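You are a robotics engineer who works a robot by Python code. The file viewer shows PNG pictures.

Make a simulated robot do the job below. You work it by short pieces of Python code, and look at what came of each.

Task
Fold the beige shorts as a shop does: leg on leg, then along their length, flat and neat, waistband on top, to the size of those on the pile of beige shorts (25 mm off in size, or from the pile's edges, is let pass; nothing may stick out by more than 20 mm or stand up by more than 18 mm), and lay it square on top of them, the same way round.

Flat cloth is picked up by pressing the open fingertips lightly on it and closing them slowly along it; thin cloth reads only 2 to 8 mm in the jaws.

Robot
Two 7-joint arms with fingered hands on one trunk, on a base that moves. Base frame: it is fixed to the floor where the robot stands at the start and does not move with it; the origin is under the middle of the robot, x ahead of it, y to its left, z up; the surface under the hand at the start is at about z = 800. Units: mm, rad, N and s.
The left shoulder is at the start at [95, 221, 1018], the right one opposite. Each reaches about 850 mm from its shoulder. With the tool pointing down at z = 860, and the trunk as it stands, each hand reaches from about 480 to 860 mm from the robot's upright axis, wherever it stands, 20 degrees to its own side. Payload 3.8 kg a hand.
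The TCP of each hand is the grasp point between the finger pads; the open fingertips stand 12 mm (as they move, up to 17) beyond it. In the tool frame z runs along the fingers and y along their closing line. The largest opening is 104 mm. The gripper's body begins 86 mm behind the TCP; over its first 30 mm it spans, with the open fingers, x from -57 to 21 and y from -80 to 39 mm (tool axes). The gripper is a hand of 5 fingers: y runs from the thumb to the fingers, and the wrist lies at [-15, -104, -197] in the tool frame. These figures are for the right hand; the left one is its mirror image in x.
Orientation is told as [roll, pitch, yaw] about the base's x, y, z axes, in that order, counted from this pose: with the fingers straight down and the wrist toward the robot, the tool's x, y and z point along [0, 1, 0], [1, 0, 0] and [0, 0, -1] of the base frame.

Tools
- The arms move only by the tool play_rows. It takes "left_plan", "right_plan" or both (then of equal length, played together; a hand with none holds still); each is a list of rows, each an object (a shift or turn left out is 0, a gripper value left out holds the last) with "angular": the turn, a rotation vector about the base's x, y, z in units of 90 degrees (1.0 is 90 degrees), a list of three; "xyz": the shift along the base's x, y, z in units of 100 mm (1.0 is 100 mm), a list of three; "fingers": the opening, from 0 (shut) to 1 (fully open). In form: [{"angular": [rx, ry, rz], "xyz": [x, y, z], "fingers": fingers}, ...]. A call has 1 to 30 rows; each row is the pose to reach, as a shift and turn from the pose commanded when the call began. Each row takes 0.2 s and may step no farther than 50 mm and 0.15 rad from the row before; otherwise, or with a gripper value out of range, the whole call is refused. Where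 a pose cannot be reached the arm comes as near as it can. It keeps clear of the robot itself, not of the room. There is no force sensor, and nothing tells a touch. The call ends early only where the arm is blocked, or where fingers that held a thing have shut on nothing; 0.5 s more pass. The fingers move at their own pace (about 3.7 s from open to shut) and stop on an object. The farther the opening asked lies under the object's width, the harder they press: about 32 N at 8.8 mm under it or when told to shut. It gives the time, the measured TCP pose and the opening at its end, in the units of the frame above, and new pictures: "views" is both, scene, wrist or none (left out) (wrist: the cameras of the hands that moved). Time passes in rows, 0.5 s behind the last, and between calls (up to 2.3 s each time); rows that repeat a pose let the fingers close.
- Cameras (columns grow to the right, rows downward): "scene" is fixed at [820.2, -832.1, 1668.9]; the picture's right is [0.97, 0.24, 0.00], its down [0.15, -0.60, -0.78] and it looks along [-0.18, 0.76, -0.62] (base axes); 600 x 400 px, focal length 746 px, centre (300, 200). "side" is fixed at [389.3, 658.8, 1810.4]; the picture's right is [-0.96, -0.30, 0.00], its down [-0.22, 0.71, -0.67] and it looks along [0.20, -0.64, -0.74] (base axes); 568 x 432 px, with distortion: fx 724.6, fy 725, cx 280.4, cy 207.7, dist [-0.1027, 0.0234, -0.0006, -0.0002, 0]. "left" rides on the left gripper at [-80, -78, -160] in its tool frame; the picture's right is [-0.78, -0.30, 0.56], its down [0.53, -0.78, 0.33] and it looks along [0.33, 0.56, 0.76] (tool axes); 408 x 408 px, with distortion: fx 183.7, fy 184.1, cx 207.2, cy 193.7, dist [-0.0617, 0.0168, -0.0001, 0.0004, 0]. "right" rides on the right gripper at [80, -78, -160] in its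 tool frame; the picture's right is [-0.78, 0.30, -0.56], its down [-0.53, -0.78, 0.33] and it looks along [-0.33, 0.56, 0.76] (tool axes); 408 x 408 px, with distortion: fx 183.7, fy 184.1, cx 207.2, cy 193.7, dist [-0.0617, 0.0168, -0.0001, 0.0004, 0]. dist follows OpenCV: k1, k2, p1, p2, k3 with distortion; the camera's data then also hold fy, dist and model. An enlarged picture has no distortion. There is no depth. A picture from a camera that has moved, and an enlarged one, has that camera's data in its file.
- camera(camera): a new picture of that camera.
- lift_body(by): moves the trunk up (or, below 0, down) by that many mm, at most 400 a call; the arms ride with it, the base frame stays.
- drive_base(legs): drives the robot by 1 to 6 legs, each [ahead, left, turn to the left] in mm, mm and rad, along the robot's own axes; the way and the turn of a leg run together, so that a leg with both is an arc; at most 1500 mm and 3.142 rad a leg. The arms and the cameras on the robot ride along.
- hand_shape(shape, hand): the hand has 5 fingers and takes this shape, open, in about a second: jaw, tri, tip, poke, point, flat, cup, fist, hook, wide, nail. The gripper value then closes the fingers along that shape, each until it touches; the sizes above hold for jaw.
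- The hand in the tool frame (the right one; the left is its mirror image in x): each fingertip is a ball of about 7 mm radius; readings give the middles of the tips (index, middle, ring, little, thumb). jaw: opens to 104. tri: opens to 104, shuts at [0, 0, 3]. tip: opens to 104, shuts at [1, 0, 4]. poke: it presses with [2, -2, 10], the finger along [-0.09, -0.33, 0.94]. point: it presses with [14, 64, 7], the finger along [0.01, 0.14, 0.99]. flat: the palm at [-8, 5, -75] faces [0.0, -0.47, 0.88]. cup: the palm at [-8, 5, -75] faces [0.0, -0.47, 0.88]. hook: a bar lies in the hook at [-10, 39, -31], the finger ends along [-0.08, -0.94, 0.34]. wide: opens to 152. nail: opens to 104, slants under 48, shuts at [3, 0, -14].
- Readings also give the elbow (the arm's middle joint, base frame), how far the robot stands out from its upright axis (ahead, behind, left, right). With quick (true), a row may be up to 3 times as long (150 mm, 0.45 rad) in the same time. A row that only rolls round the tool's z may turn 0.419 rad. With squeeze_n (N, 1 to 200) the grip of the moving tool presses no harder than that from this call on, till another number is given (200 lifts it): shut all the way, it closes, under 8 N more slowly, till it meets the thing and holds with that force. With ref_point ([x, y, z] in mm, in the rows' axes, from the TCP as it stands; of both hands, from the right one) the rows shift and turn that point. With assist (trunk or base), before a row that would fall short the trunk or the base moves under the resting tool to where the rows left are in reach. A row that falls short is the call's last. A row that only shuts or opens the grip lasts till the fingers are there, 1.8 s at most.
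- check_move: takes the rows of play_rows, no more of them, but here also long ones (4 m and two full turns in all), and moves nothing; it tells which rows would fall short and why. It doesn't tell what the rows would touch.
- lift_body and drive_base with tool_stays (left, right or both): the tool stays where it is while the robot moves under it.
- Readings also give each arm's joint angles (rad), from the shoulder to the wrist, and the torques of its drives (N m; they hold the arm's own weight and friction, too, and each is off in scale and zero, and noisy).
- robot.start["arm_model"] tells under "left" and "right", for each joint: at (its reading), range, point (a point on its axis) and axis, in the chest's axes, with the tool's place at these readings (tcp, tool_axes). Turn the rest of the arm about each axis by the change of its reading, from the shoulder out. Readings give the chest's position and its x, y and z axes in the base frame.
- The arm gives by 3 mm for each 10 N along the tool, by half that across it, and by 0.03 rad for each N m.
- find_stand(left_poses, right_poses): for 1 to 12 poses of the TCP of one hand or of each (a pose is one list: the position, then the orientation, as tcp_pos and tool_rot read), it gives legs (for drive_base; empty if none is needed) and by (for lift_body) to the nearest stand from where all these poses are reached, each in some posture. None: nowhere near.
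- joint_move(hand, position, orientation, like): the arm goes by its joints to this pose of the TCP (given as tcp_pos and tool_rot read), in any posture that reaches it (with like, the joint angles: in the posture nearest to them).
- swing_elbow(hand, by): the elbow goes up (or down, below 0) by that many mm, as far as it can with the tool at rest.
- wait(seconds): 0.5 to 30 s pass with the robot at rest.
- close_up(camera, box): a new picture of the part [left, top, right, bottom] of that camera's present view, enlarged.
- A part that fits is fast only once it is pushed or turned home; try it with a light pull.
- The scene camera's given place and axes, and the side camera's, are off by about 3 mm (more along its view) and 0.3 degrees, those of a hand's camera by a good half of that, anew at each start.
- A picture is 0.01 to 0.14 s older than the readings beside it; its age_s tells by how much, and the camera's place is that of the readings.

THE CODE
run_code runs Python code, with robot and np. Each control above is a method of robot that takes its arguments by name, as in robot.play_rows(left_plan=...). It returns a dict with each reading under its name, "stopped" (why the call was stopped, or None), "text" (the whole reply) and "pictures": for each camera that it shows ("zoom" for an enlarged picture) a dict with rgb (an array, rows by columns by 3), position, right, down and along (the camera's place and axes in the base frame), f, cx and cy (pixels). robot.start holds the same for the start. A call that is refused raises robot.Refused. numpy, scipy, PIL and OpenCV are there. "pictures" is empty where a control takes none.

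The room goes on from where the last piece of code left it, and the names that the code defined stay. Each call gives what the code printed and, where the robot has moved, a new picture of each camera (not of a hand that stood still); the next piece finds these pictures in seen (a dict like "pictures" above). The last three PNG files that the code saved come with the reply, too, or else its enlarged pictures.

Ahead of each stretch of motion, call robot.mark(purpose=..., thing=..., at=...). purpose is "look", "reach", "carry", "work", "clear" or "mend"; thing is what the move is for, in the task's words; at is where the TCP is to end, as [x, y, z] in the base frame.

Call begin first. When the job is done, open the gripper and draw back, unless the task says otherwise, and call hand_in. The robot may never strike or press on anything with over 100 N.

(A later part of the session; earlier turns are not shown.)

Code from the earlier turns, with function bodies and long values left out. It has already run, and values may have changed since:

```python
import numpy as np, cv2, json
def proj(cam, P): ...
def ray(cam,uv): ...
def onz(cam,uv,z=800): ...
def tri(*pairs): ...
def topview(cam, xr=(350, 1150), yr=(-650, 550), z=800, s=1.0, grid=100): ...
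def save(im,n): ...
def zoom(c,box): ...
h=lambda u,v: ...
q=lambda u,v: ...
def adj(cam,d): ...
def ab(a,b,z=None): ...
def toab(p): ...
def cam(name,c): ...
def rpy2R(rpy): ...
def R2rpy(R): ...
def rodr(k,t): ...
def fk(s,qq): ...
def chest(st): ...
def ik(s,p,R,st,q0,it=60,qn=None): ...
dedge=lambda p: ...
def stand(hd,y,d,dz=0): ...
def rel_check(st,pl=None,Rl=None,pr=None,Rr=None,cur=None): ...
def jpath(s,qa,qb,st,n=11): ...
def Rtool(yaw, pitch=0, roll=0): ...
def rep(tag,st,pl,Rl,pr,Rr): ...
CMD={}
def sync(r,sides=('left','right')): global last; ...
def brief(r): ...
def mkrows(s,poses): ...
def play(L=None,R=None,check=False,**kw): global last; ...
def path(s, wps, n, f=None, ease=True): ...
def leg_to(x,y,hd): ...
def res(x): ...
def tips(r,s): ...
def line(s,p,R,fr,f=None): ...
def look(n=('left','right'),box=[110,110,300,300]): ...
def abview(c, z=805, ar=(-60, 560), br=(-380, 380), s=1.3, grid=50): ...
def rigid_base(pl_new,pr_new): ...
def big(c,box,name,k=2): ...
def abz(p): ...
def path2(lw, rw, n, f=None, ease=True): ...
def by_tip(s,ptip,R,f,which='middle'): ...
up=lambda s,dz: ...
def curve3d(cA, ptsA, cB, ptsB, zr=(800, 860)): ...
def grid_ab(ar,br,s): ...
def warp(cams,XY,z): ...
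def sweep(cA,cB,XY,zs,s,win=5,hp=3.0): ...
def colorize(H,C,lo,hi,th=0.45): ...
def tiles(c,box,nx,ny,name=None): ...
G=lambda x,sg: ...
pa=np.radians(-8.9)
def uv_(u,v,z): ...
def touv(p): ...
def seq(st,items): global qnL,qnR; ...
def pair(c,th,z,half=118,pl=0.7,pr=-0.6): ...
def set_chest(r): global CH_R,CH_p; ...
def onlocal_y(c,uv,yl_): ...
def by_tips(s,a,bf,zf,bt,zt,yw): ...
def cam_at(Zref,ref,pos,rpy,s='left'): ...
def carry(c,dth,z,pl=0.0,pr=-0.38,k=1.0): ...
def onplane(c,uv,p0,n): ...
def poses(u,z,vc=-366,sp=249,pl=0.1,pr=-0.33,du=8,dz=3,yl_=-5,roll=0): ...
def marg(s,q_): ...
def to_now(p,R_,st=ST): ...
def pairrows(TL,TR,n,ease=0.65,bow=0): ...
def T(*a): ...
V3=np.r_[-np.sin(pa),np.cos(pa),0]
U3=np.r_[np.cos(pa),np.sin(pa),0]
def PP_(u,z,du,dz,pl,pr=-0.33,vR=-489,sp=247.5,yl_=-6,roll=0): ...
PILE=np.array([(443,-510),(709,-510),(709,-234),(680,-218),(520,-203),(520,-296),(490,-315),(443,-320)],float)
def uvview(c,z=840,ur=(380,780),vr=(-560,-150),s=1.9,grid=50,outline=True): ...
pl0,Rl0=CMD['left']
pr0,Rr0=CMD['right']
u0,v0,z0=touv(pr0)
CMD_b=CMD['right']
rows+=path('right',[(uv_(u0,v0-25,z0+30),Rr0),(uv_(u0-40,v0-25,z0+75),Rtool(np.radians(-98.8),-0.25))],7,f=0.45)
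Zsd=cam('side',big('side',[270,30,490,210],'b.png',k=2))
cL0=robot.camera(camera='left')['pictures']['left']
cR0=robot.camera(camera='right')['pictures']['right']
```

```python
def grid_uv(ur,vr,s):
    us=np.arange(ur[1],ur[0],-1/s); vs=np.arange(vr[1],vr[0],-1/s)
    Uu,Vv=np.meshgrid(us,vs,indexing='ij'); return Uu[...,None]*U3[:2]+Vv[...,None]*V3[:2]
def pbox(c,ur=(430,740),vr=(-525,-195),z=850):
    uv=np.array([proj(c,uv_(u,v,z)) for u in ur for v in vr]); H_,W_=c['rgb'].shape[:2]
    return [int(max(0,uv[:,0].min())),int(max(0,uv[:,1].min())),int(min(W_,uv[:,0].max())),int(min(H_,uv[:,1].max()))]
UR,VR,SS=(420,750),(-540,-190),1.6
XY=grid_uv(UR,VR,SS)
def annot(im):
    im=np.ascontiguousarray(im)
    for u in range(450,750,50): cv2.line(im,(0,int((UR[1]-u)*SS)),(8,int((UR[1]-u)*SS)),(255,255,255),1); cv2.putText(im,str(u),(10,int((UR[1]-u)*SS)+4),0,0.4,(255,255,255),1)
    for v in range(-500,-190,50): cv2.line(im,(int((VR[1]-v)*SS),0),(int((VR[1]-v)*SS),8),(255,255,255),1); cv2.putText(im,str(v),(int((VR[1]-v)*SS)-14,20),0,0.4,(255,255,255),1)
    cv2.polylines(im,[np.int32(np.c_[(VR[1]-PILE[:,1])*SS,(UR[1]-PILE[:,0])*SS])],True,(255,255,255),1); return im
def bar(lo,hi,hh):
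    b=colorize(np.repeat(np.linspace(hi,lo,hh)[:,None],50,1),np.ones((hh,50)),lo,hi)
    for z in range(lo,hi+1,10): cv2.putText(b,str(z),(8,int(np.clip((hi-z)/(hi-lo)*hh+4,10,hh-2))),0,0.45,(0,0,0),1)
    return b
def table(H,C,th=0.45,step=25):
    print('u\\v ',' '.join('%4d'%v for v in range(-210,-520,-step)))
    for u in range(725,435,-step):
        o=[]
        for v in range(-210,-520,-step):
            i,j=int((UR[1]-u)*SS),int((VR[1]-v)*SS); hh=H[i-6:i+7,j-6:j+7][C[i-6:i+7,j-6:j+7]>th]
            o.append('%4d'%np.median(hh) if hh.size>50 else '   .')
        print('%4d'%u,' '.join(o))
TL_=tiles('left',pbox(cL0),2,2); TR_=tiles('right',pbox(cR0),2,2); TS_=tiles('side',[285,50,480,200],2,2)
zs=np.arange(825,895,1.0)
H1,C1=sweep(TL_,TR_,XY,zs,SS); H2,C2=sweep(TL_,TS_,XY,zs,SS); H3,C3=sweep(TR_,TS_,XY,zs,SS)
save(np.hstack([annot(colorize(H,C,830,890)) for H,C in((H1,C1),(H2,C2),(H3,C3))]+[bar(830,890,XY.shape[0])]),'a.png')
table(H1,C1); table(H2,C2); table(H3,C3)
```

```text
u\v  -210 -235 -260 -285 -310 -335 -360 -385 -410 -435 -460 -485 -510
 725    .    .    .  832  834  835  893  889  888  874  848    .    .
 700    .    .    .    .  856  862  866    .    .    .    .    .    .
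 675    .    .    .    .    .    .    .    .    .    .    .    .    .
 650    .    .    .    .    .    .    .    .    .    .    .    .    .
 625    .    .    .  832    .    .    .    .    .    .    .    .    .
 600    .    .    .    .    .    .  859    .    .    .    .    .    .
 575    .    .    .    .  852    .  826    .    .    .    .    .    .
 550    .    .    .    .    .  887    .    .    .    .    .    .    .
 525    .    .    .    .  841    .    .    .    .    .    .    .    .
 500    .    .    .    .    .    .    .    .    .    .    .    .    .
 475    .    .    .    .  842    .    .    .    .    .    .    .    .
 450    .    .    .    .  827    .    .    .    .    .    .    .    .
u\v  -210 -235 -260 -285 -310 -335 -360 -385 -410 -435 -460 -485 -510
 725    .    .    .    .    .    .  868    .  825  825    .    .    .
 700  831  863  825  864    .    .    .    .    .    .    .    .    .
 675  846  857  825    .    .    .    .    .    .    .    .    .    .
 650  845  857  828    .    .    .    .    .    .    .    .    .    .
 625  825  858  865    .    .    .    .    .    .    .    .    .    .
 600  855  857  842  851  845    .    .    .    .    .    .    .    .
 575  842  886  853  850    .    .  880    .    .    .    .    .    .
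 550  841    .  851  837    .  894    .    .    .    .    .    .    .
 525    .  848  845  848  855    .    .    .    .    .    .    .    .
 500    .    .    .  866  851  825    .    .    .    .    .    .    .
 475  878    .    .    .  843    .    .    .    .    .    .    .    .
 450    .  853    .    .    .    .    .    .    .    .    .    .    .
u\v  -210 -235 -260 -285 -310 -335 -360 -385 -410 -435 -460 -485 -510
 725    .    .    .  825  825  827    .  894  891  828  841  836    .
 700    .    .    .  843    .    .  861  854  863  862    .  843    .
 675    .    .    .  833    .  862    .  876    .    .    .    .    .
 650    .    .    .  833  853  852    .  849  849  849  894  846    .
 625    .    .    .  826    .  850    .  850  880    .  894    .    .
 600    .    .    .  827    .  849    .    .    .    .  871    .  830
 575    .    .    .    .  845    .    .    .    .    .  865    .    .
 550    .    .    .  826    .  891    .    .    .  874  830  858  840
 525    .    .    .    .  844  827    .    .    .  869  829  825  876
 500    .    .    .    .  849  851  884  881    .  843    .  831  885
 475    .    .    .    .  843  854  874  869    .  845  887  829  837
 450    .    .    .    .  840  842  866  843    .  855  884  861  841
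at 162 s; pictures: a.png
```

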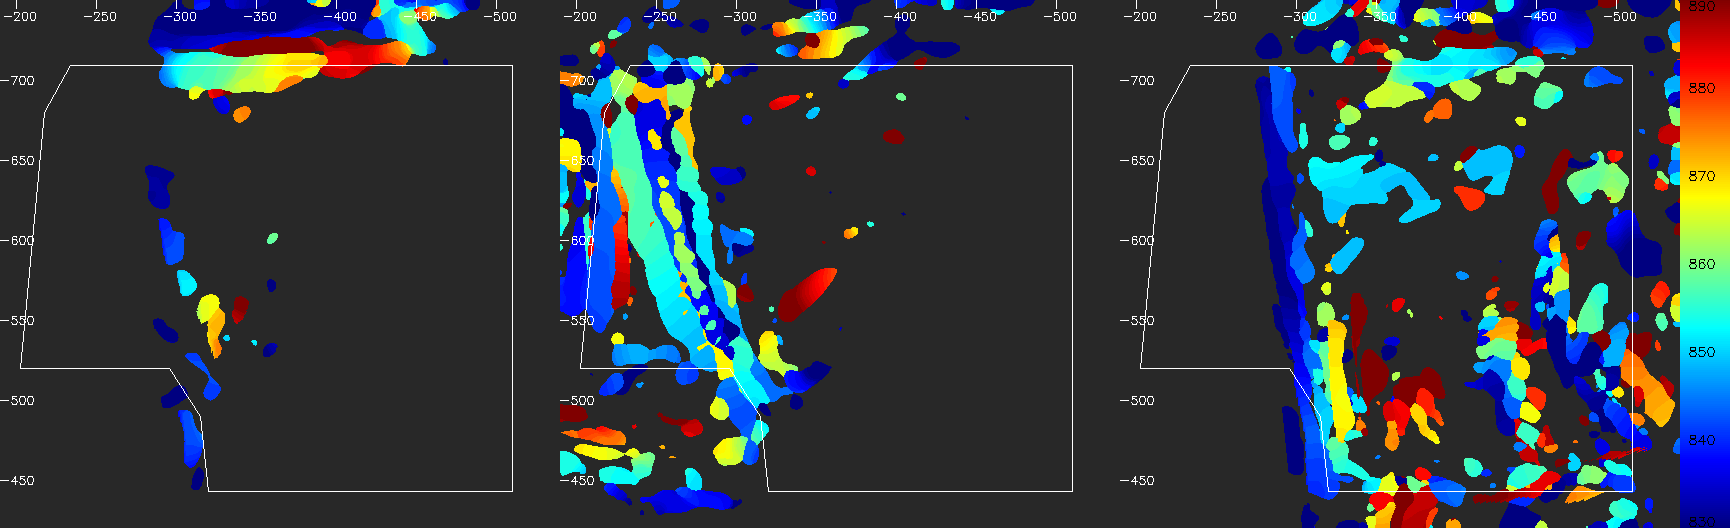

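```python
def shifted(cs,d):
    out=[]
    for c in cs:
        e=dict(c); e['position']=np.array(c['position'],float)+np.r_[d,0][:3]; out.append(e)
    return out
def hpf(a,s,lo=0.7,hi=4.0,cl=0.03):
    G=lambda x,sg:cv2.GaussianBlur(x,(0,0),sg*s)
    return np.clip(G(a,lo)-G(a,hi),-cl,cl)
def best_shift(cA,cB,ur,vr,z,s=2.0,rng=10,lo=0.7,hi=4.0):
    XYa=grid_uv(ur,vr,s); XYb=grid_uv((ur[0]-rng,ur[1]+rng),(vr[0]-rng,vr[1]+rng),s)
    a,oa=warp(cA,XYa,z); b,ob=warp(cB,XYb,z)
    m=cv2.matchTemplate(hpf(b,s,lo,hi),hpf(a,s,lo,hi),cv2.TM_CCOEFF_NORMED); i,j=np.unravel_index(m.argmax(),m.shape)
    return (round(rng-i/s,1),round(rng-j/s,1),round(float(m.max()),2),round(oa.mean(),2),round(ob.mean(),2))   # where A's patch is found in B (du,dv)
ZLt=[zoom('left',pbox(cL0,(740,860),(-480,-280),800))]; ZRt=[zoom('right',pbox(cR0,(740,860),(-480,-280),800))]; ZSt=[cam('side',zoom('side',[240,40,340,150]))]
for nm,a,b in (('L-R',ZLt,ZRt),('L-S',ZLt,ZSt),('R-S',ZRt,ZSt)):
    print(nm,best_shift(a,b,(770,830),(-450,-370),800,lo=1.0,hi=8))
for z in (846,850,854,858):
    print(z,[best_shift(a,b,(620,670),(-370,-320),z) for a,b in ((TL_,TR_),(TL_,TS_),(TR_,TS_))])
```

```text
L-R (np.float64(-2.5), np.float64(3.0), 0.29, np.float64(1.0), np.float64(0.94))
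L-S (np.float64(-1.0), np.float64(-1.0), 0.21, np.float64(1.0), np.float64(1.0))
R-S (np.float64(6.0), np.float64(10.0), 0.05, np.float64(0.99), np.float64(1.0))
846 [(np.float64(-4.0), np.float64(-4.5), 0.23, np.float64(1.0), np.float64(1.0)), (np.float64(-10.0), np.float64(1.0), 0.14, np.float64(1.0), np.float64(1.0)), (np.float64(3.5), np.float64(-6.0), 0.31, np.float64(1.0), np.float64(1.0))]
850 [(np.float64(-3.0), np.float64(-7.0), 0.21, np.float64(1.0), np.float64(1.0)), (np.float64(-2.0), np.float64(-9.0), 0.19, np.float64(1.0), np.float64(1.0)), (np.float64(0.5), np.float64(0.0), 0.29, np.float64(1.0), np.float64(1.0))]
854 [(np.float64(-1.5), np.float64(-10.0), 0.19, np.float64(1.0), np.float64(1.0)), (np.float64(-4.0), np.float64(-5.5), 0.19, np.float64(1.0), np.float64(1.0)), (np.float64(-2.5), np.float64(6.5), 0.29, np.float64(1.0), np.float64(1.0))]
858 [(np.float64(-1.5), np.float64(-8.0), 0.15, np.float64(1.0), np.float64(1.0)), (np.float64(-6.0), np.float64(-1.5), 0.18, np.float64(1.0), np.float64(1.0)), (np.float64(9.5), np.float64(5.5), 0.22, np.float64(1.0), np.float64(1.0))]
at 162 s; pictures: 300_zoom.png, 301_zoom.png, 302_zoom.png
```

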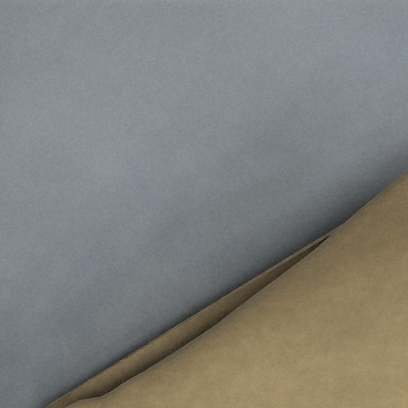

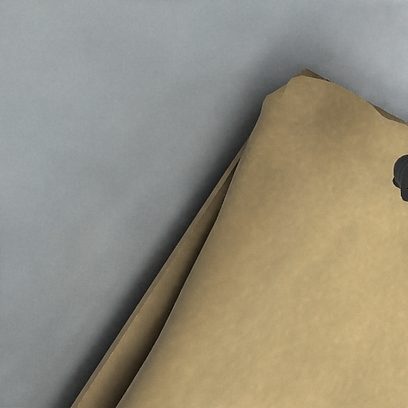

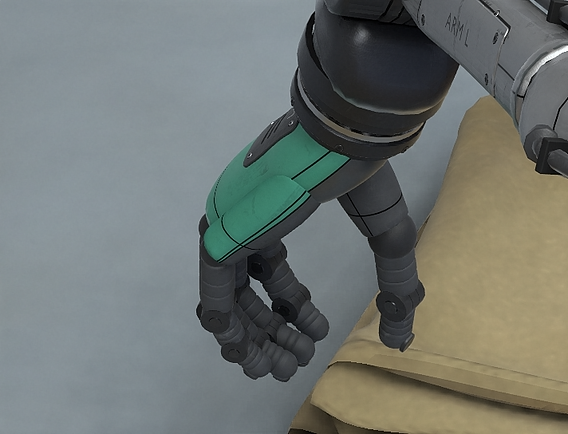

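```python
S1=cam('side',big('side',[285,115,380,185],'a.png',k=2))
S2=cam('side',big('side',[365,115,465,190],'b.png',k=2))
ZL=zoom('left',[220,160,330,270]); ZL2=zoom('left',[280,250,408,378])
save(cv2.resize(np.hstack([ZL['rgb'],ZL2['rgb']]),None,fx=2,fy=2,interpolation=cv2.INTER_CUBIC),'c.png')
```

```text
at 162 s; pictures: a.png, b.png, c.png
```

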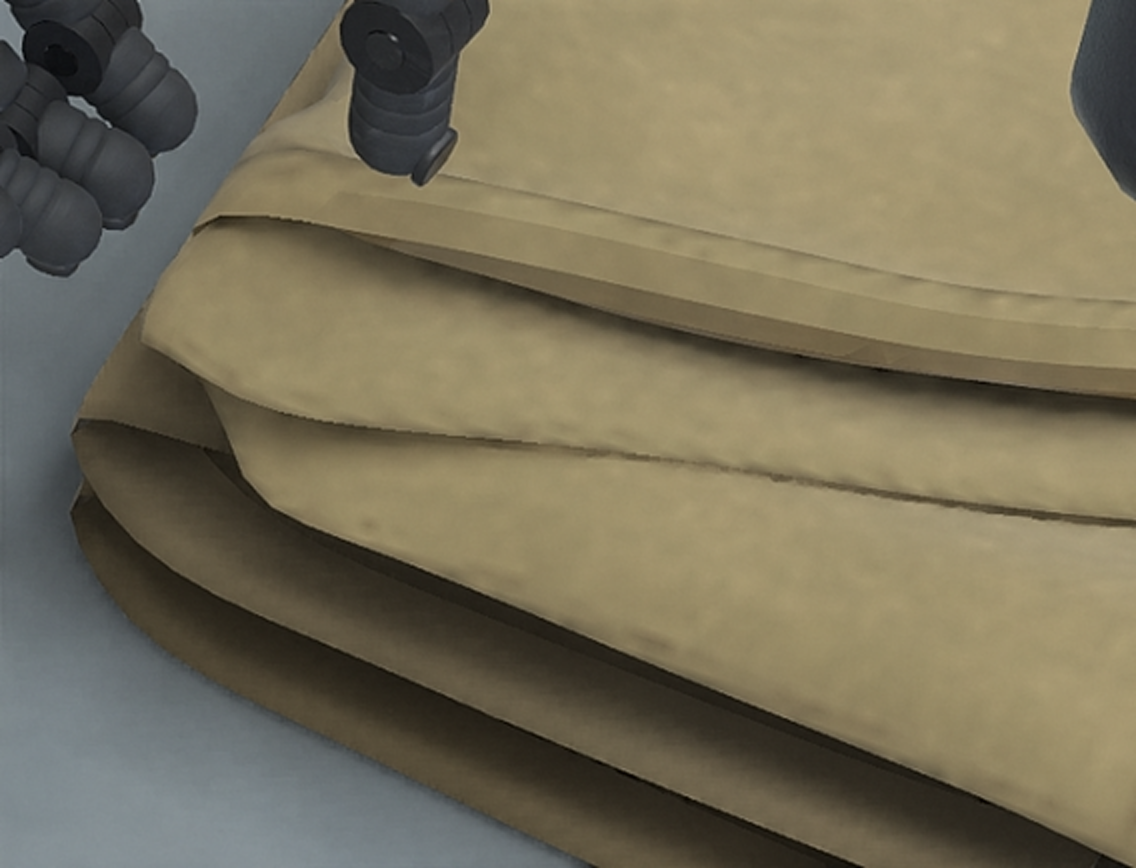

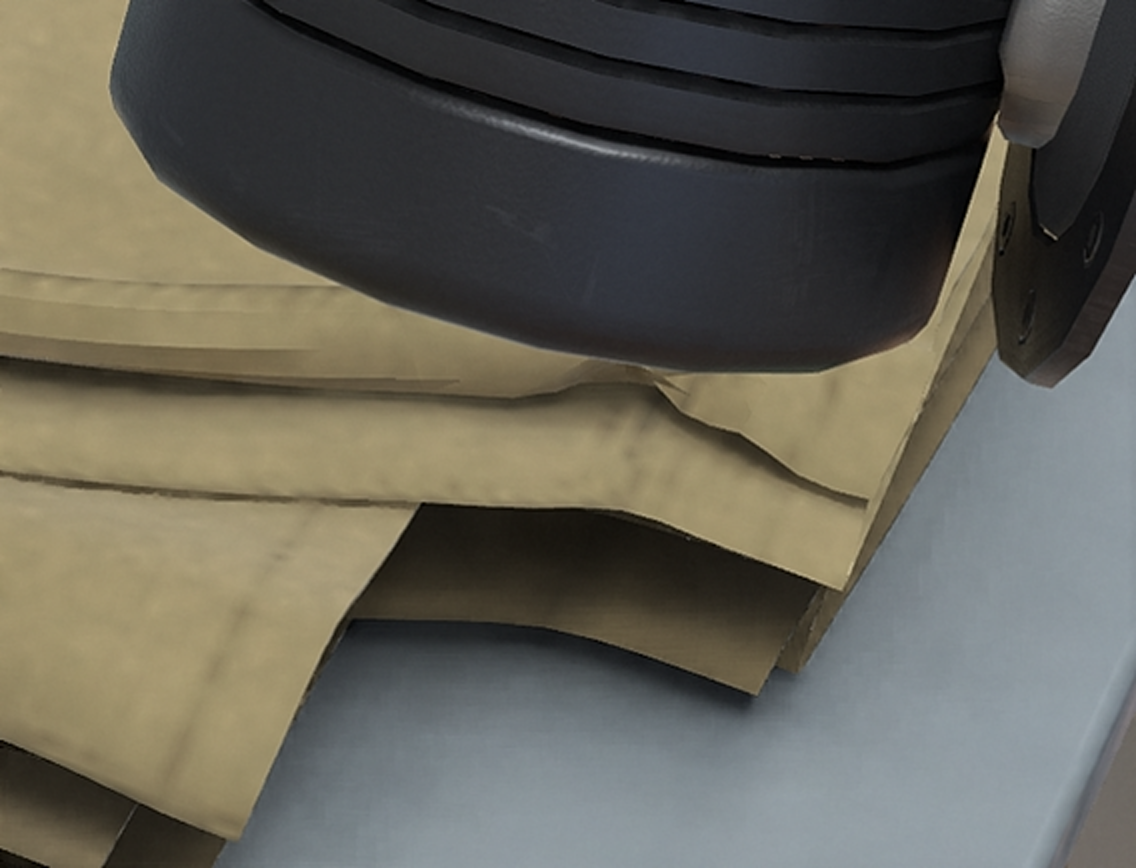

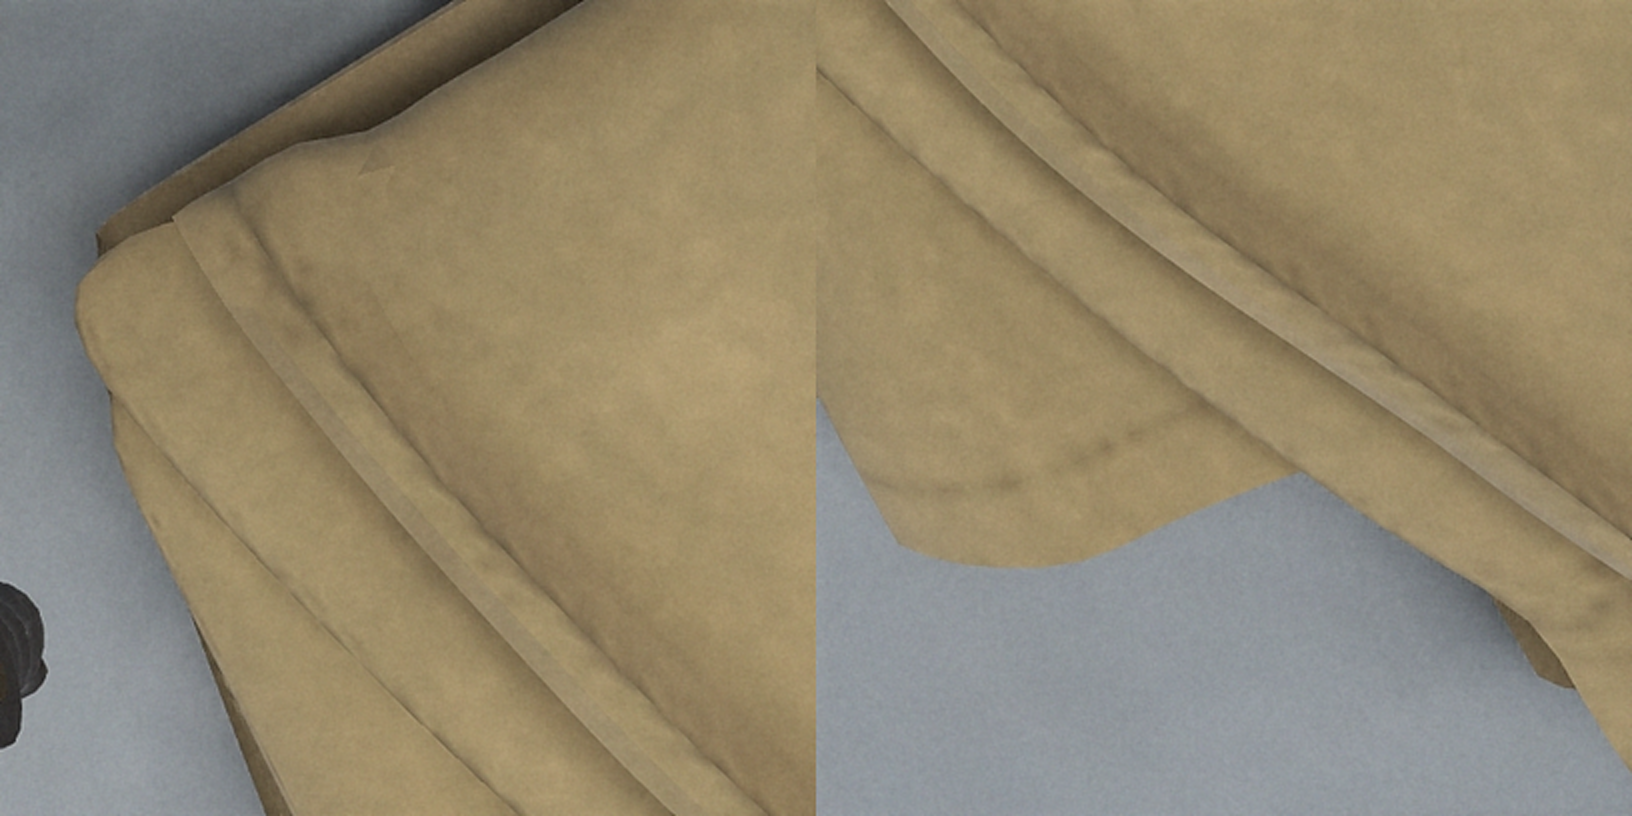

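```python
def curve_uv(cA,ptsA,cB,ptsB,zr=(820,900)):
    return [(np.round(touv(ab(*p))).tolist(),d) for p,d in curve3d(cA,[h(*p) for p in ptsA],cB,[h(*p) for p in ptsB],zr)]
seamS=[(240,160),(290,148),(350,157),(440,175),(600,207),(800,252),(950,285),(1130,302)]
print('seam',curve_uv(ZL,[(245,215),(290,295),(350,372),(430,470),(520,570),(620,675),(720,770)],S1,seamS))
print('seam2',curve_uv(ZL2,[(1100-816,135),(1200-816,228),(1300-816,308)],S1,seamS))
lowS=[(142,340),(200,377),(250,400),(330,422),(500,440),(700,465),(900,497),(1130,523)]
print('lower edge',curve_uv(ZL,[(80,330),(120,400),(200,497),(300,600),(400,695),(500,795)],S1,lowS))
hemS=[(240,468),(275,507),(400,560),(700,683),(1000,805),(1130,865)]
print('hem edge',curve_uv(ZL,[(120,460),(160,545),(200,625),(270,770)],S1,hemS))
print('hem corner',T((ZL2,h(900-816,543)),(S2,h(238,840))))
print('pile corner',T((ZL,h(97,235)),(S1,h(75,423))))
print('top leg edge at fold',T((ZL,h(173,217)),(S1,h(193,232))))
```

```text
seam [([704.0, -262.0, 872.0], np.float64(0.1)), ([688.0, -263.0, 878.0], np.float64(0.3)), ([672.0, -266.0, 879.0], np.float64(0.0)), ([654.0, -269.0, 879.0], np.float64(0.1)), ([635.0, -273.0, 878.0], np.float64(0.2)), ([616.0, -278.0, 876.0], np.float64(0.2)), ([598.0, -283.0, 873.0], np.float64(0.1))]
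seam2 [([589.0, -287.0, 871.0], np.float64(0.0)), ([570.0, -292.0, 871.0], np.float64(0.1)), ([555.0, -299.0, 872.0], np.float64(8.0))]
lower edge [([701.0, -225.0, 862.0], np.float64(0.2)), ([687.0, -224.0, 859.0], np.float64(0.2)), ([664.0, -229.0, 858.0], np.float64(0.3)), ([641.0, -236.0, 857.0], np.float64(0.1)), ([621.0, -244.0, 856.0], np.float64(0.3)), ([600.0, -250.0, 854.0], np.float64(0.1))]
hem edge [([677.0, -215.0, 847.0], np.float64(0.1)), ([659.0, -214.0, 846.0], np.float64(0.1)), ([643.0, -214.0, 844.0], np.float64(0.1)), ([614.0, -213.0, 843.0], np.float64(0.1))]
hem corner (array([ 514., -209.,  836.]), array([0.8, 0.8]))
pile corner (array([ 720., -230.,  835.]), array([1.1, 1.1]))
top leg edge at fold (array([ 709., -251.,  864.]), array([1.5, 1.5]))
at 162 s; pictures: none, as the robot has not moved
```

```python
robot.mark(purpose='work',thing='beige shorts: press the side edge and fold flat',at=[float(x) for x in uv_(640,-270,850)])
r=robot.hand_shape(shape='flat',hand='left'); last=r; brief(r)
print(r['text'])
Zsd=cam('side',big('side',[230,30,450,210],'b.png',k=2))
save(cv2.resize(robot.camera(camera='left')['pictures']['left']['rgb'],None,fx=2,fy=2,interpolation=cv2.INTER_CUBIC),'a.png')
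```

```text
t 162.6 stopped None base [50.1, -259.5, -0.247] chest [42.7, -258.3, 1220.7] out [690.0, 380.0, 380.0, 410.0]
left [641.6, -313.3, 922.9] [-0.005, 0.351, -0.105] w 95.9 cmd-meas [-0.5 -1.2  0.1] q [1.798, 0.372, -2.051, 1.237, 1.592, -1.056, 1.037] elb [427.0, -42.0, 1248.0]
   tips [[-10.3, 90.9, -19.8], [10.8, 99.5, -12.4], [31.5, 95.5, -21.2], [54.1, 71.1, -32.1], [-45.2, 54.3, -45.3]] tq [17.43, -1.2, 5.79, -2.32, -0.38, 0.24, 0.09]
right [571.9, -608.6, 932.6] [-0.001, 0.248, -1.724] w 46.7 cmd-meas [-0.4 -1.2  0.4] q [1.738, 0.485, -1.946, 1.192, 1.447, -1.524, 2.194] elb [263.1, -657.1, 1233.1]
   tips [[5.9, 31.1, 3.6], [-11.3, 31.6, 4.2], [-27.7, 30.9, 0.4], [-43.2, 32.6, -11.8], [0.5, -31.8, 2.8]] tq [18.97, -0.43, 5.96, -1.87, -0.31, -0.36, 0.02]
time: 162.6
left_tcp_pos: [641.6, -313.3, 922.9]
left_tool_rot: [-0.005, 0.351, -0.105]
left_gripper_width: 95.9
left_shape: flat
left_fingertips: [[-10.3, 90.9, -19.8], [10.8, 99.5, -12.4], [31.5, 95.5, -21.2], [54.1, 71.1, -32.1], [-45.2, 54.3, -45.3]]
left_joint angles: [1.798, 0.372, -2.051, 1.237, 1.592, -1.056, 1.037]
left_joint torques: [17.43, -1.2, 5.79, -2.32, -0.38, 0.24, 0.09]
left_elbow: [427.0, -42.0, 1248.0]
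right_tcp_pos: [571.9, -608.6, 932.6]
right_tool_rot: [-0.001, 0.248, -1.724]
right_gripper_width: 46.7
right_shape: jaw
right_fingertips: [[5.9, 31.1, 3.6], [-11.3, 31.6, 4.2], [-27.7, 30.9, 0.4], [-43.2, 32.6, -11.8], [0.5, -31.8, 2.8]]
right_joint angles: [1.738, 0.485, -1.946, 1.192, 1.447, -1.524, 2.194]
right_joint torques: [18.97, -0.43, 5.96, -1.87, -0.31, -0.36, 0.02]
right_elbow: [263.1, -657.1, 1233.1]
trunk travel left (down, up): [-292.0, 164.0]
robot x, y, heading: [50.1, -259.5, -0.247]
stands out: [690.0, 380.0, 380.0, 410.0]
chest position: [42.7, -258.3, 1220.7]
chest axes: [[0.9675, -0.2423, -0.0728], [0.2429, 0.97, 0.0], [0.0706, -0.0177, 0.9973]]
at 163 s; pictures: scene, left, side, b.png, a.png
```

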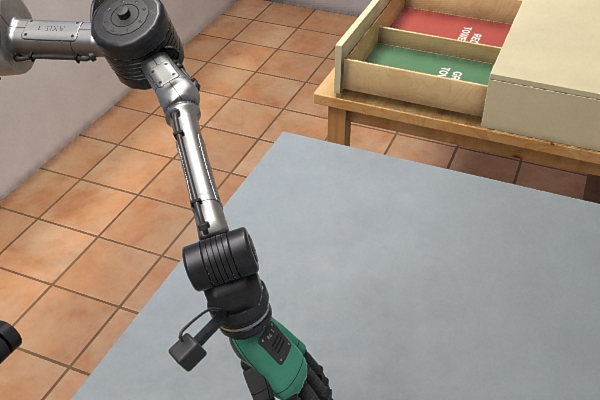

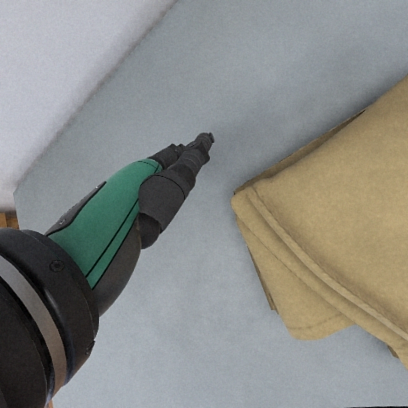

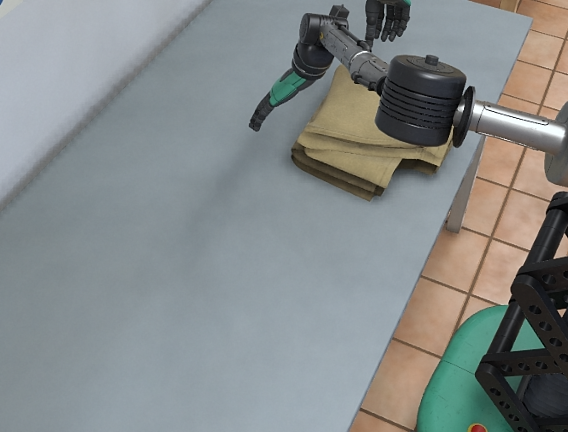

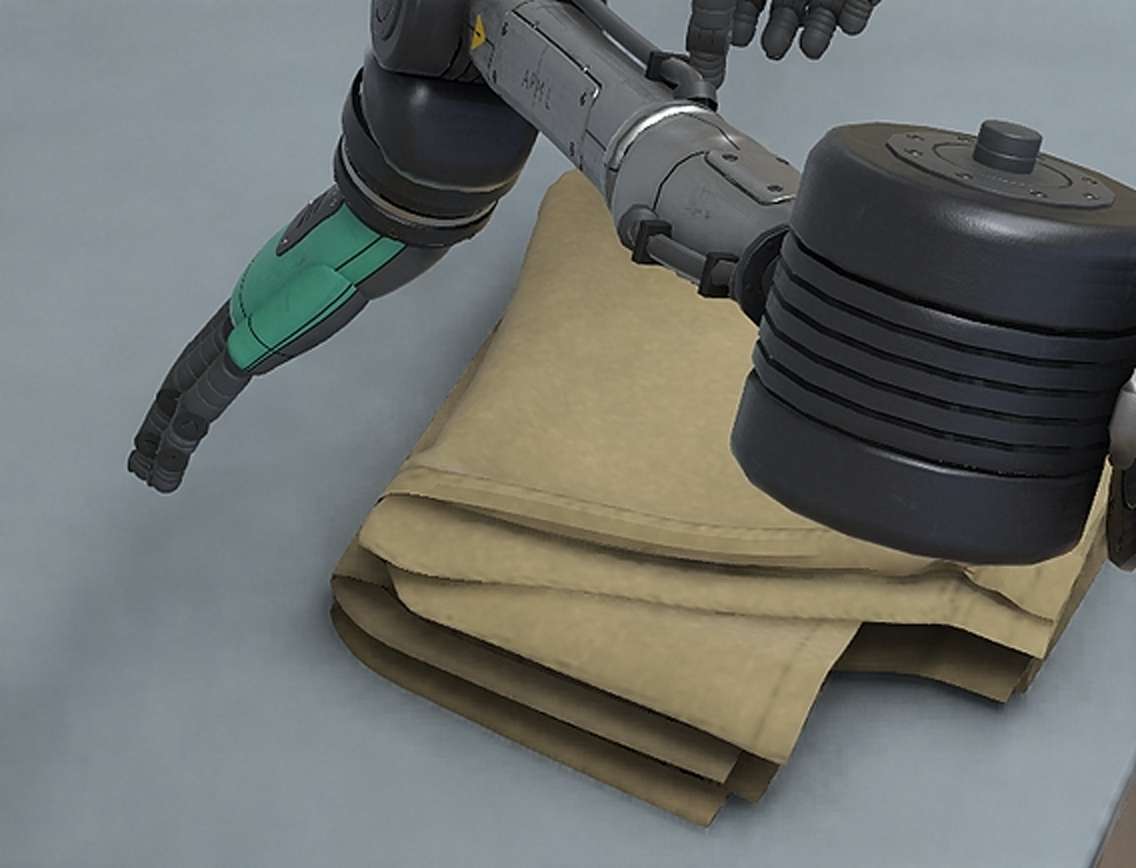

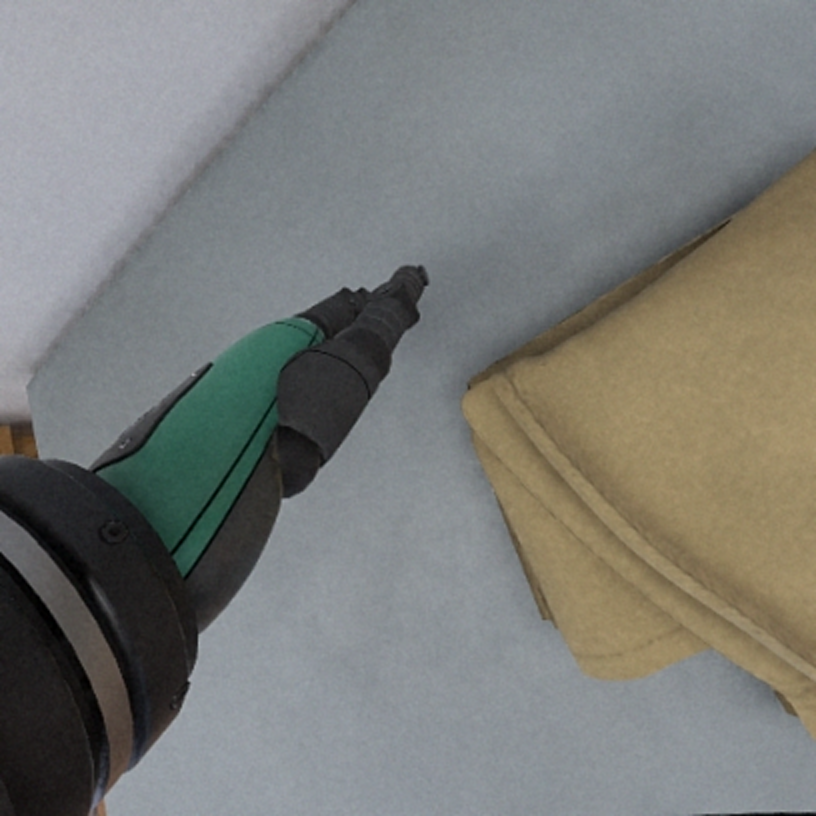

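```python
set_chest(last)
TIPF={'left':np.array([10.8,99.5,-12.4]),'right':np.array([-10.8,99.5,-12.4])}
def flat(s,u,v,zb,hd,pitch=0.47,roll=0):
    R_=Rtool(pa+np.radians(hd),pitch,roll); return uv_(u,v,zb+7)-R_@TIPF[s],R_
p0,R0=CMD['left']; print(touv(p0+R0@TIPF['left']))
W=[flat('left',745,-230,905,8,0.1),flat('left',718,-256,895,14,0.44),flat('left',714,-257,878,14,0.47),flat('left',714,-256,853,14,0.47)]
L=path('left',W,16)
play(L=L,check=True)
for p,R_,f in L[::3]+L[-1:]:
    print(np.round(touv(p)),'tip',np.round(touv(p+R_@TIPF['left'])),'palm',np.round(touv(p+R_@np.array([8,5,-75]))),'wrist',np.round(touv(p+R_@np.array([15,-104,-197]))),'cam',np.round(touv(p+R_@np.array([-80,-78,-160]))))
```

```text
[ 779.  -195.8  900.5]
every row is in reach
left fingertips at the last pose, as now bent (base frame): [[658.0, -385.0, 866.0], [665.0, -363.0, 861.0], [661.0, -342.0, 869.0], [637.0, -320.0, 878.0], [617.0, -421.0, 885.0]]
[ 678. -215.  923.] tip [ 775. -200.  902.] palm [ 707. -206.  992.] wrist [ 645. -202. 1144.] cam [ 662. -296. 1100.]
[ 656. -234.  924.] tip [ 754. -220.  908.] palm [ 682. -226.  995.] wrist [ 612. -222. 1143.] cam [ 630. -316. 1100.]
[ 638. -257.  920.] tip [ 737. -241.  916.] palm [ 655. -250.  993.] wrist [ 568. -250. 1132.] cam [ 592. -343. 1089.]
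[ 627. -277.  895.] tip [ 724. -254.  911.] palm [ 629. -271.  970.] wrist [ 517. -284. 1090.] cam [ 556. -373. 1050.]
[ 619. -281.  863.] tip [ 714. -257.  887.] palm [ 615. -277.  938.] wrist [ 493. -294. 1047.] cam [ 537. -382. 1009.]
[ 619. -280.  836.] tip [ 714. -256.  860.] palm [ 615. -276.  911.] wrist [ 493. -293. 1019.] cam [ 537. -381.  981.]
[ 619. -280.  836.] tip [ 714. -256.  860.] palm [ 615. -276.  911.] wrist [ 493. -293. 1019.] cam [ 537. -381.  981.]
at 163 s; pictures: scene, side
```

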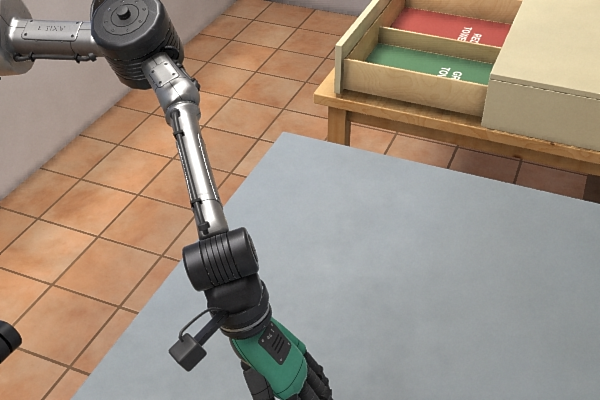

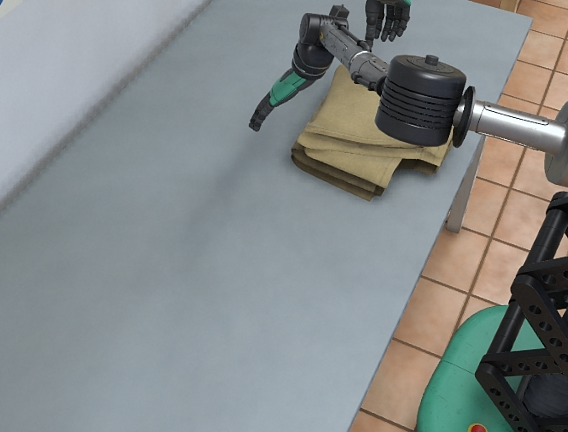

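```python
R0=np.array([[0,1,0],[1,0,0],[0,0,-1]],float)
print(np.round(rpy2R(last['left_tool_rot'])-CMD['left'][1],3)); print(np.round(Rtool(np.radians(-6),-0.35)-CMD['left'][1],3))
W=[flat('left',745,-230,905,8,0.1),flat('left',718,-256,895,14,0.44),flat('left',714,-257,878,14,0.47),flat('left',714,-256,853,14,0.47)]
L=path('left',W,16)
play(L=L,check=True)
for p,R_,f in L[::3]+L[-1:]:
    print(np.round(touv(p)),'tip',np.round(touv(p+R_@TIPF['left'])),'palm',np.round(touv(p+R_@np.array([8,5,-75]))),'wrist',np.round(touv(p+R_@np.array([15,-104,-197]))),'cam',np.round(touv(p+R_@np.array([-80,-78,-160]))))
```

```text
[[-0.   -0.   -0.  ]
 [ 0.   -0.   -0.01]
 [-0.01 -0.    0.  ]]
[[-0. -0.  0.]
 [-0.  0. -0.]
 [ 0. -0.  0.]]
every row is in reach
left fingertips at the last pose, as now bent (base frame): [[658.0, -386.0, 863.0], [665.0, -363.0, 860.0], [656.0, -342.0, 866.0], [629.0, -323.0, 865.0], [616.0, -424.0, 870.0]]
[ 679. -214.  922.] tip [ 777. -198.  902.] palm [ 707. -205.  991.] wrist [ 642. -201. 1141.] cam [ 660. -295. 1098.]
[ 666. -229.  912.] tip [ 765. -210.  908.] palm [ 683. -220.  985.] wrist [ 595. -220. 1123.] cam [ 623. -313. 1083.]
[ 652. -250.  894.] tip [ 748. -227.  912.] palm [ 651. -242.  969.] wrist [ 535. -250. 1084.] cam [ 575. -341. 1049.]
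[ 643. -277.  870.] tip [ 729. -248.  913.] palm [ 623. -273.  943.] wrist [ 483. -296. 1025.] cam [ 538. -381.  998.]
[ 637. -287.  838.] tip [ 715. -257.  893.] palm [ 606. -287.  907.] wrist [ 457. -317.  967.] cam [ 519. -399.  946.]
[ 636. -287.  804.] tip [ 714. -256.  860.] palm [ 605. -286.  873.] wrist [ 456. -316.  932.] cam [ 518. -399.  911.]
[ 636. -287.  804.] tip [ 714. -256.  860.] palm [ 605. -286.  873.] wrist [ 456. -316.  932.] cam [ 518. -399.  911.]
at 163 s; pictures: scene, side
```

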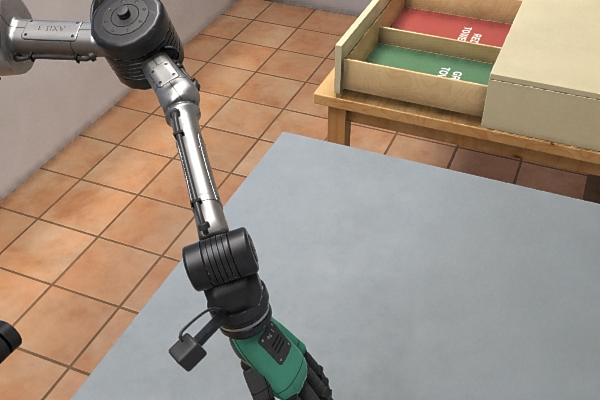

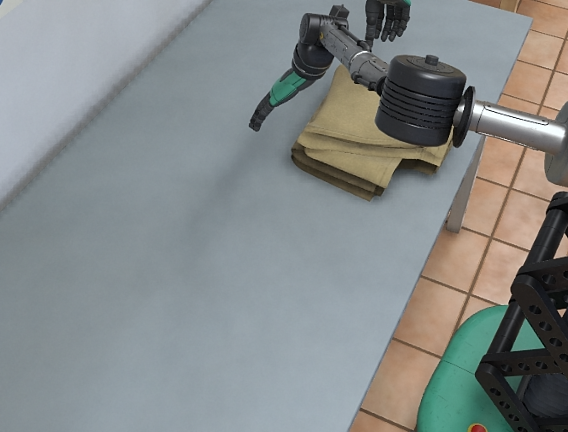

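```python
L=path('left',W,16,f=1.0)
robot.mark(purpose='work',thing='beige shorts: press the side edge and fold flat',at=[float(x) for x in L[-1][0]])
r=play(L=L)
print([np.round(touv(t),1) for t in tips(last,'left')])
Zsd=cam('side',big('side',[270,60,490,230],'b.png',k=2))
ZL=big('left',[110,90,290,270],'a.png',k=2)
ZR=big('right',[0,230,178,408],'c.png',k=2)
```

```text
t 166.3 stopped None base [50.0, -259.5, -0.247] chest [42.8, -258.3, 1220.5] out [630.0, 380.0, 310.0, 410.0]
left [584.3, -380.2, 803.4] [0.002, -0.466, 0.086] w 95.9 cmd-meas [-0.3 -1.3  0.5] q [1.312, 0.148, -2.044, 1.421, 0.197, -1.492, 2.136] elb [402.9, -103.0, 1109.8]
   tips [[-11.8, 96.4, -24.7], [9.9, 106.2, -19.6], [32.5, 98.7, -24.0], [55.2, 74.6, -35.8], [-42.6, 55.9, -47.2]] tq [14.7, -2.11, 5.13, 0.87, -0.97, -0.57, 0.12]
right [572.0, -608.6, 932.8] [-0.001, 0.248, -1.724] w 46.7 cmd-meas [-0.5 -1.2  0.2] q [1.752, 0.48, -1.969, 1.194, 1.464, -1.513, 2.196] elb [263.9, -656.0, 1235.9]
   tips [[5.9, 31.1, 3.6], [-11.3, 31.6, 4.2], [-27.7, 30.9, 0.4], [-43.2, 32.6, -11.8], [0.5, -31.8, 2.8]] tq [19.1, 0.16, 5.98, -2.05, -0.3, -0.38, 0.01]
[array([ 711.8, -278.8,  868.8]), array([ 717.3, -255.1,  868.6]), array([ 703.5, -235.2,  869.2]), array([ 672. , -219.6,  869. ]), array([ 674.2, -319.8,  870.6])]
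at 166 s; pictures: scene, left, side, b.png, a.png, c.png
```

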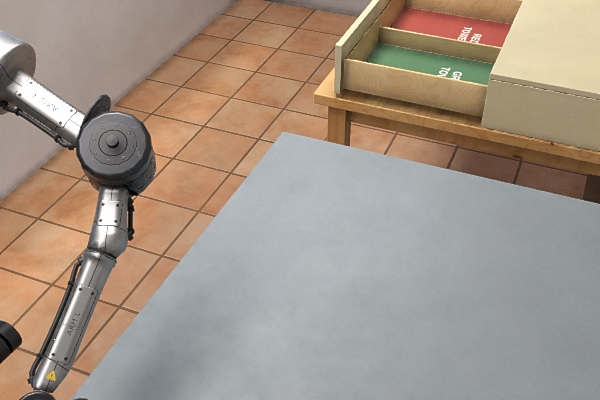

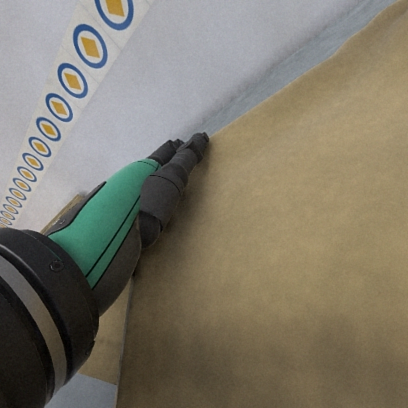

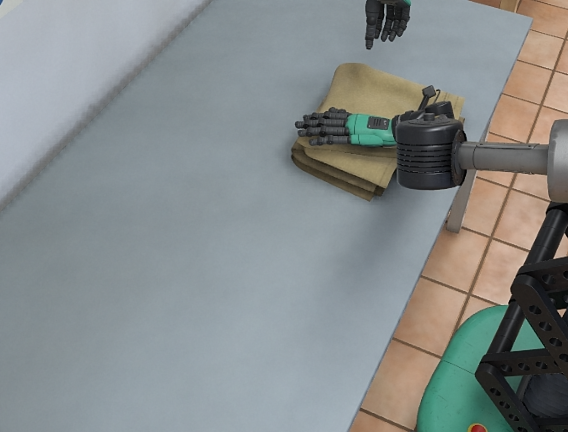

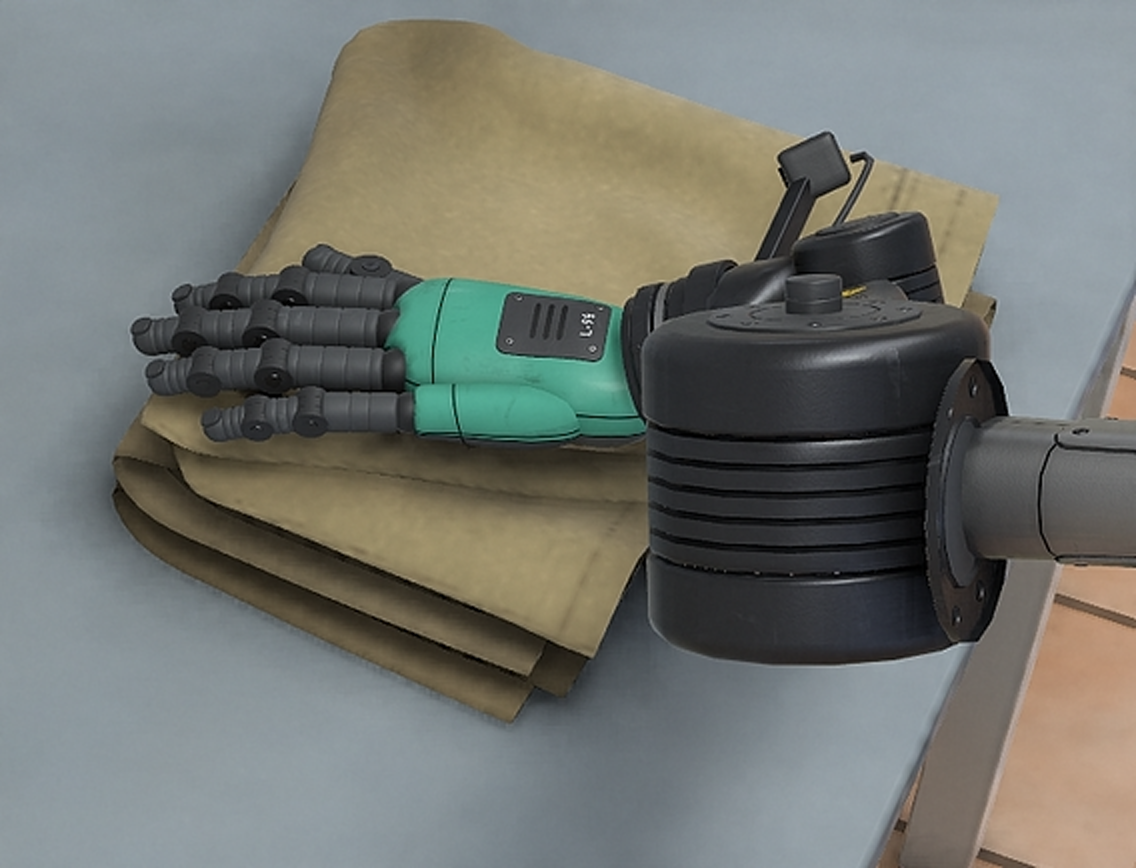

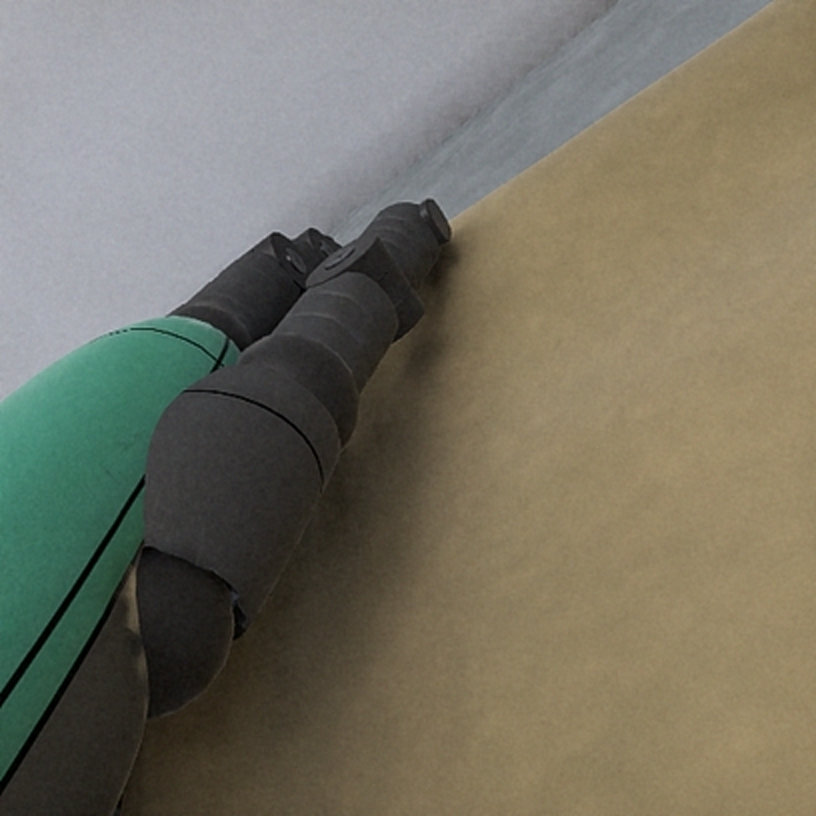

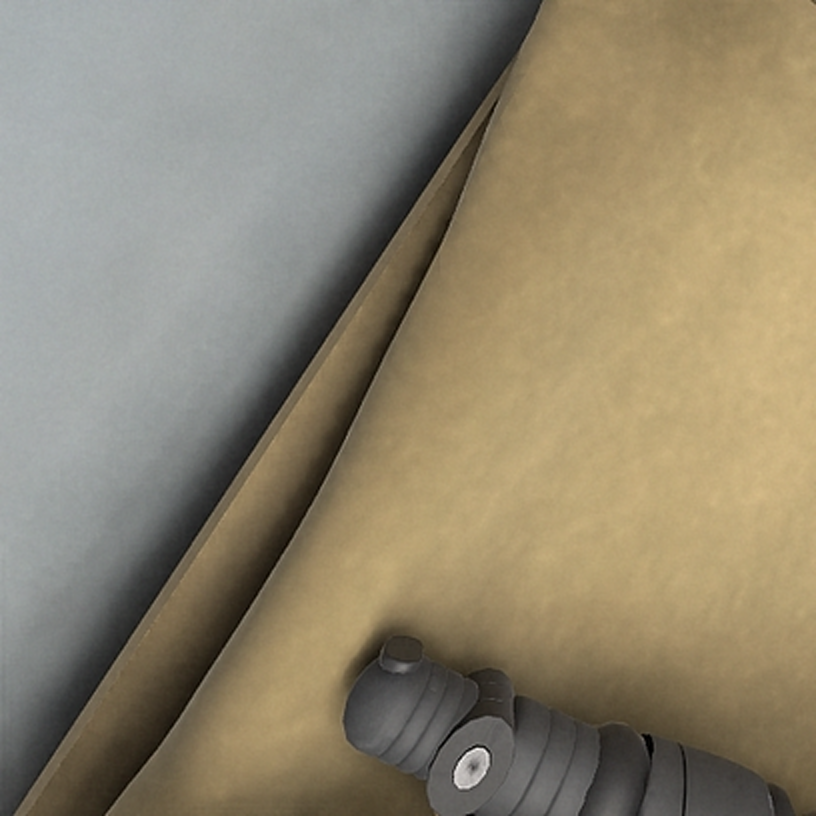

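```python
TIPF={'left':np.array([9.9,106.2,-19.6]),'right':np.array([-9.9,106.2,-19.6])}
cLlow=robot.camera(camera='left')['pictures']['left']; ZLlow=big('left',[200,0,408,208],'a.png',k=2)
Sfull=cam('side',zoom('side',[285,55,480,200]))
TSa=tiles('side',[300,55,470,130],2,1); TRa=tiles('right',[60,190,290,408],2,2); TLa=tiles('left',[200,0,408,408],1,2)
pL,RL=CMD['left']
rows=[(pL+[0,0,-d],RL,1.0) for d in (3,6,9,11,13,13)]
r=play(L=rows)
print([np.round(touv(t),1) for t in tips(last,'left')])
Zsd=cam('side',big('side',[270,60,490,230],'b.png',k=2))
```

```text
t 167.8 stopped None base [50.0, -259.5, -0.247] chest [42.7, -258.3, 1220.5] out [630.0, 380.0, 310.0, 410.0]
left [583.9, -380.4, 790.6] [0.002, -0.466, 0.084] w 95.9 cmd-meas [ 0.1 -1.1  0.3] q [1.285, 0.133, -2.051, 1.379, 0.18, -1.473, 2.149] elb [398.8, -107.1, 1102.0]
   tips [[-11.8, 96.4, -24.7], [9.9, 106.2, -19.6], [32.5, 98.7, -24.0], [55.2, 74.6, -35.8], [-40.2, 57.4, -46.8]] tq [14.55, -2.23, 5.18, 0.84, -0.92, -0.57, 0.08]
right [571.9, -608.6, 932.7] [-0.001, 0.248, -1.724] w 46.7 cmd-meas [-0.4 -1.2  0.3] q [1.752, 0.48, -1.969, 1.192, 1.464, -1.513, 2.196] elb [263.9, -656.0, 1235.9]
   tips [[5.9, 31.1, 3.6], [-11.3, 31.6, 4.2], [-27.7, 30.9, 0.4], [-43.2, 32.6, -11.8], [0.5, -31.8, 2.8]] tq [19.05, -0.09, 5.9, -2.04, -0.31, -0.34, 0.02]
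[array([ 711.4, -279.2,  856. ]), array([ 717. , -255.5,  855.8]), array([ 703.2, -235.6,  856.4]), array([ 671.7, -220. ,  856.2]), array([ 674.7, -317.4,  858.1])]
at 168 s; pictures: scene, left, side, a.png, b.png
```

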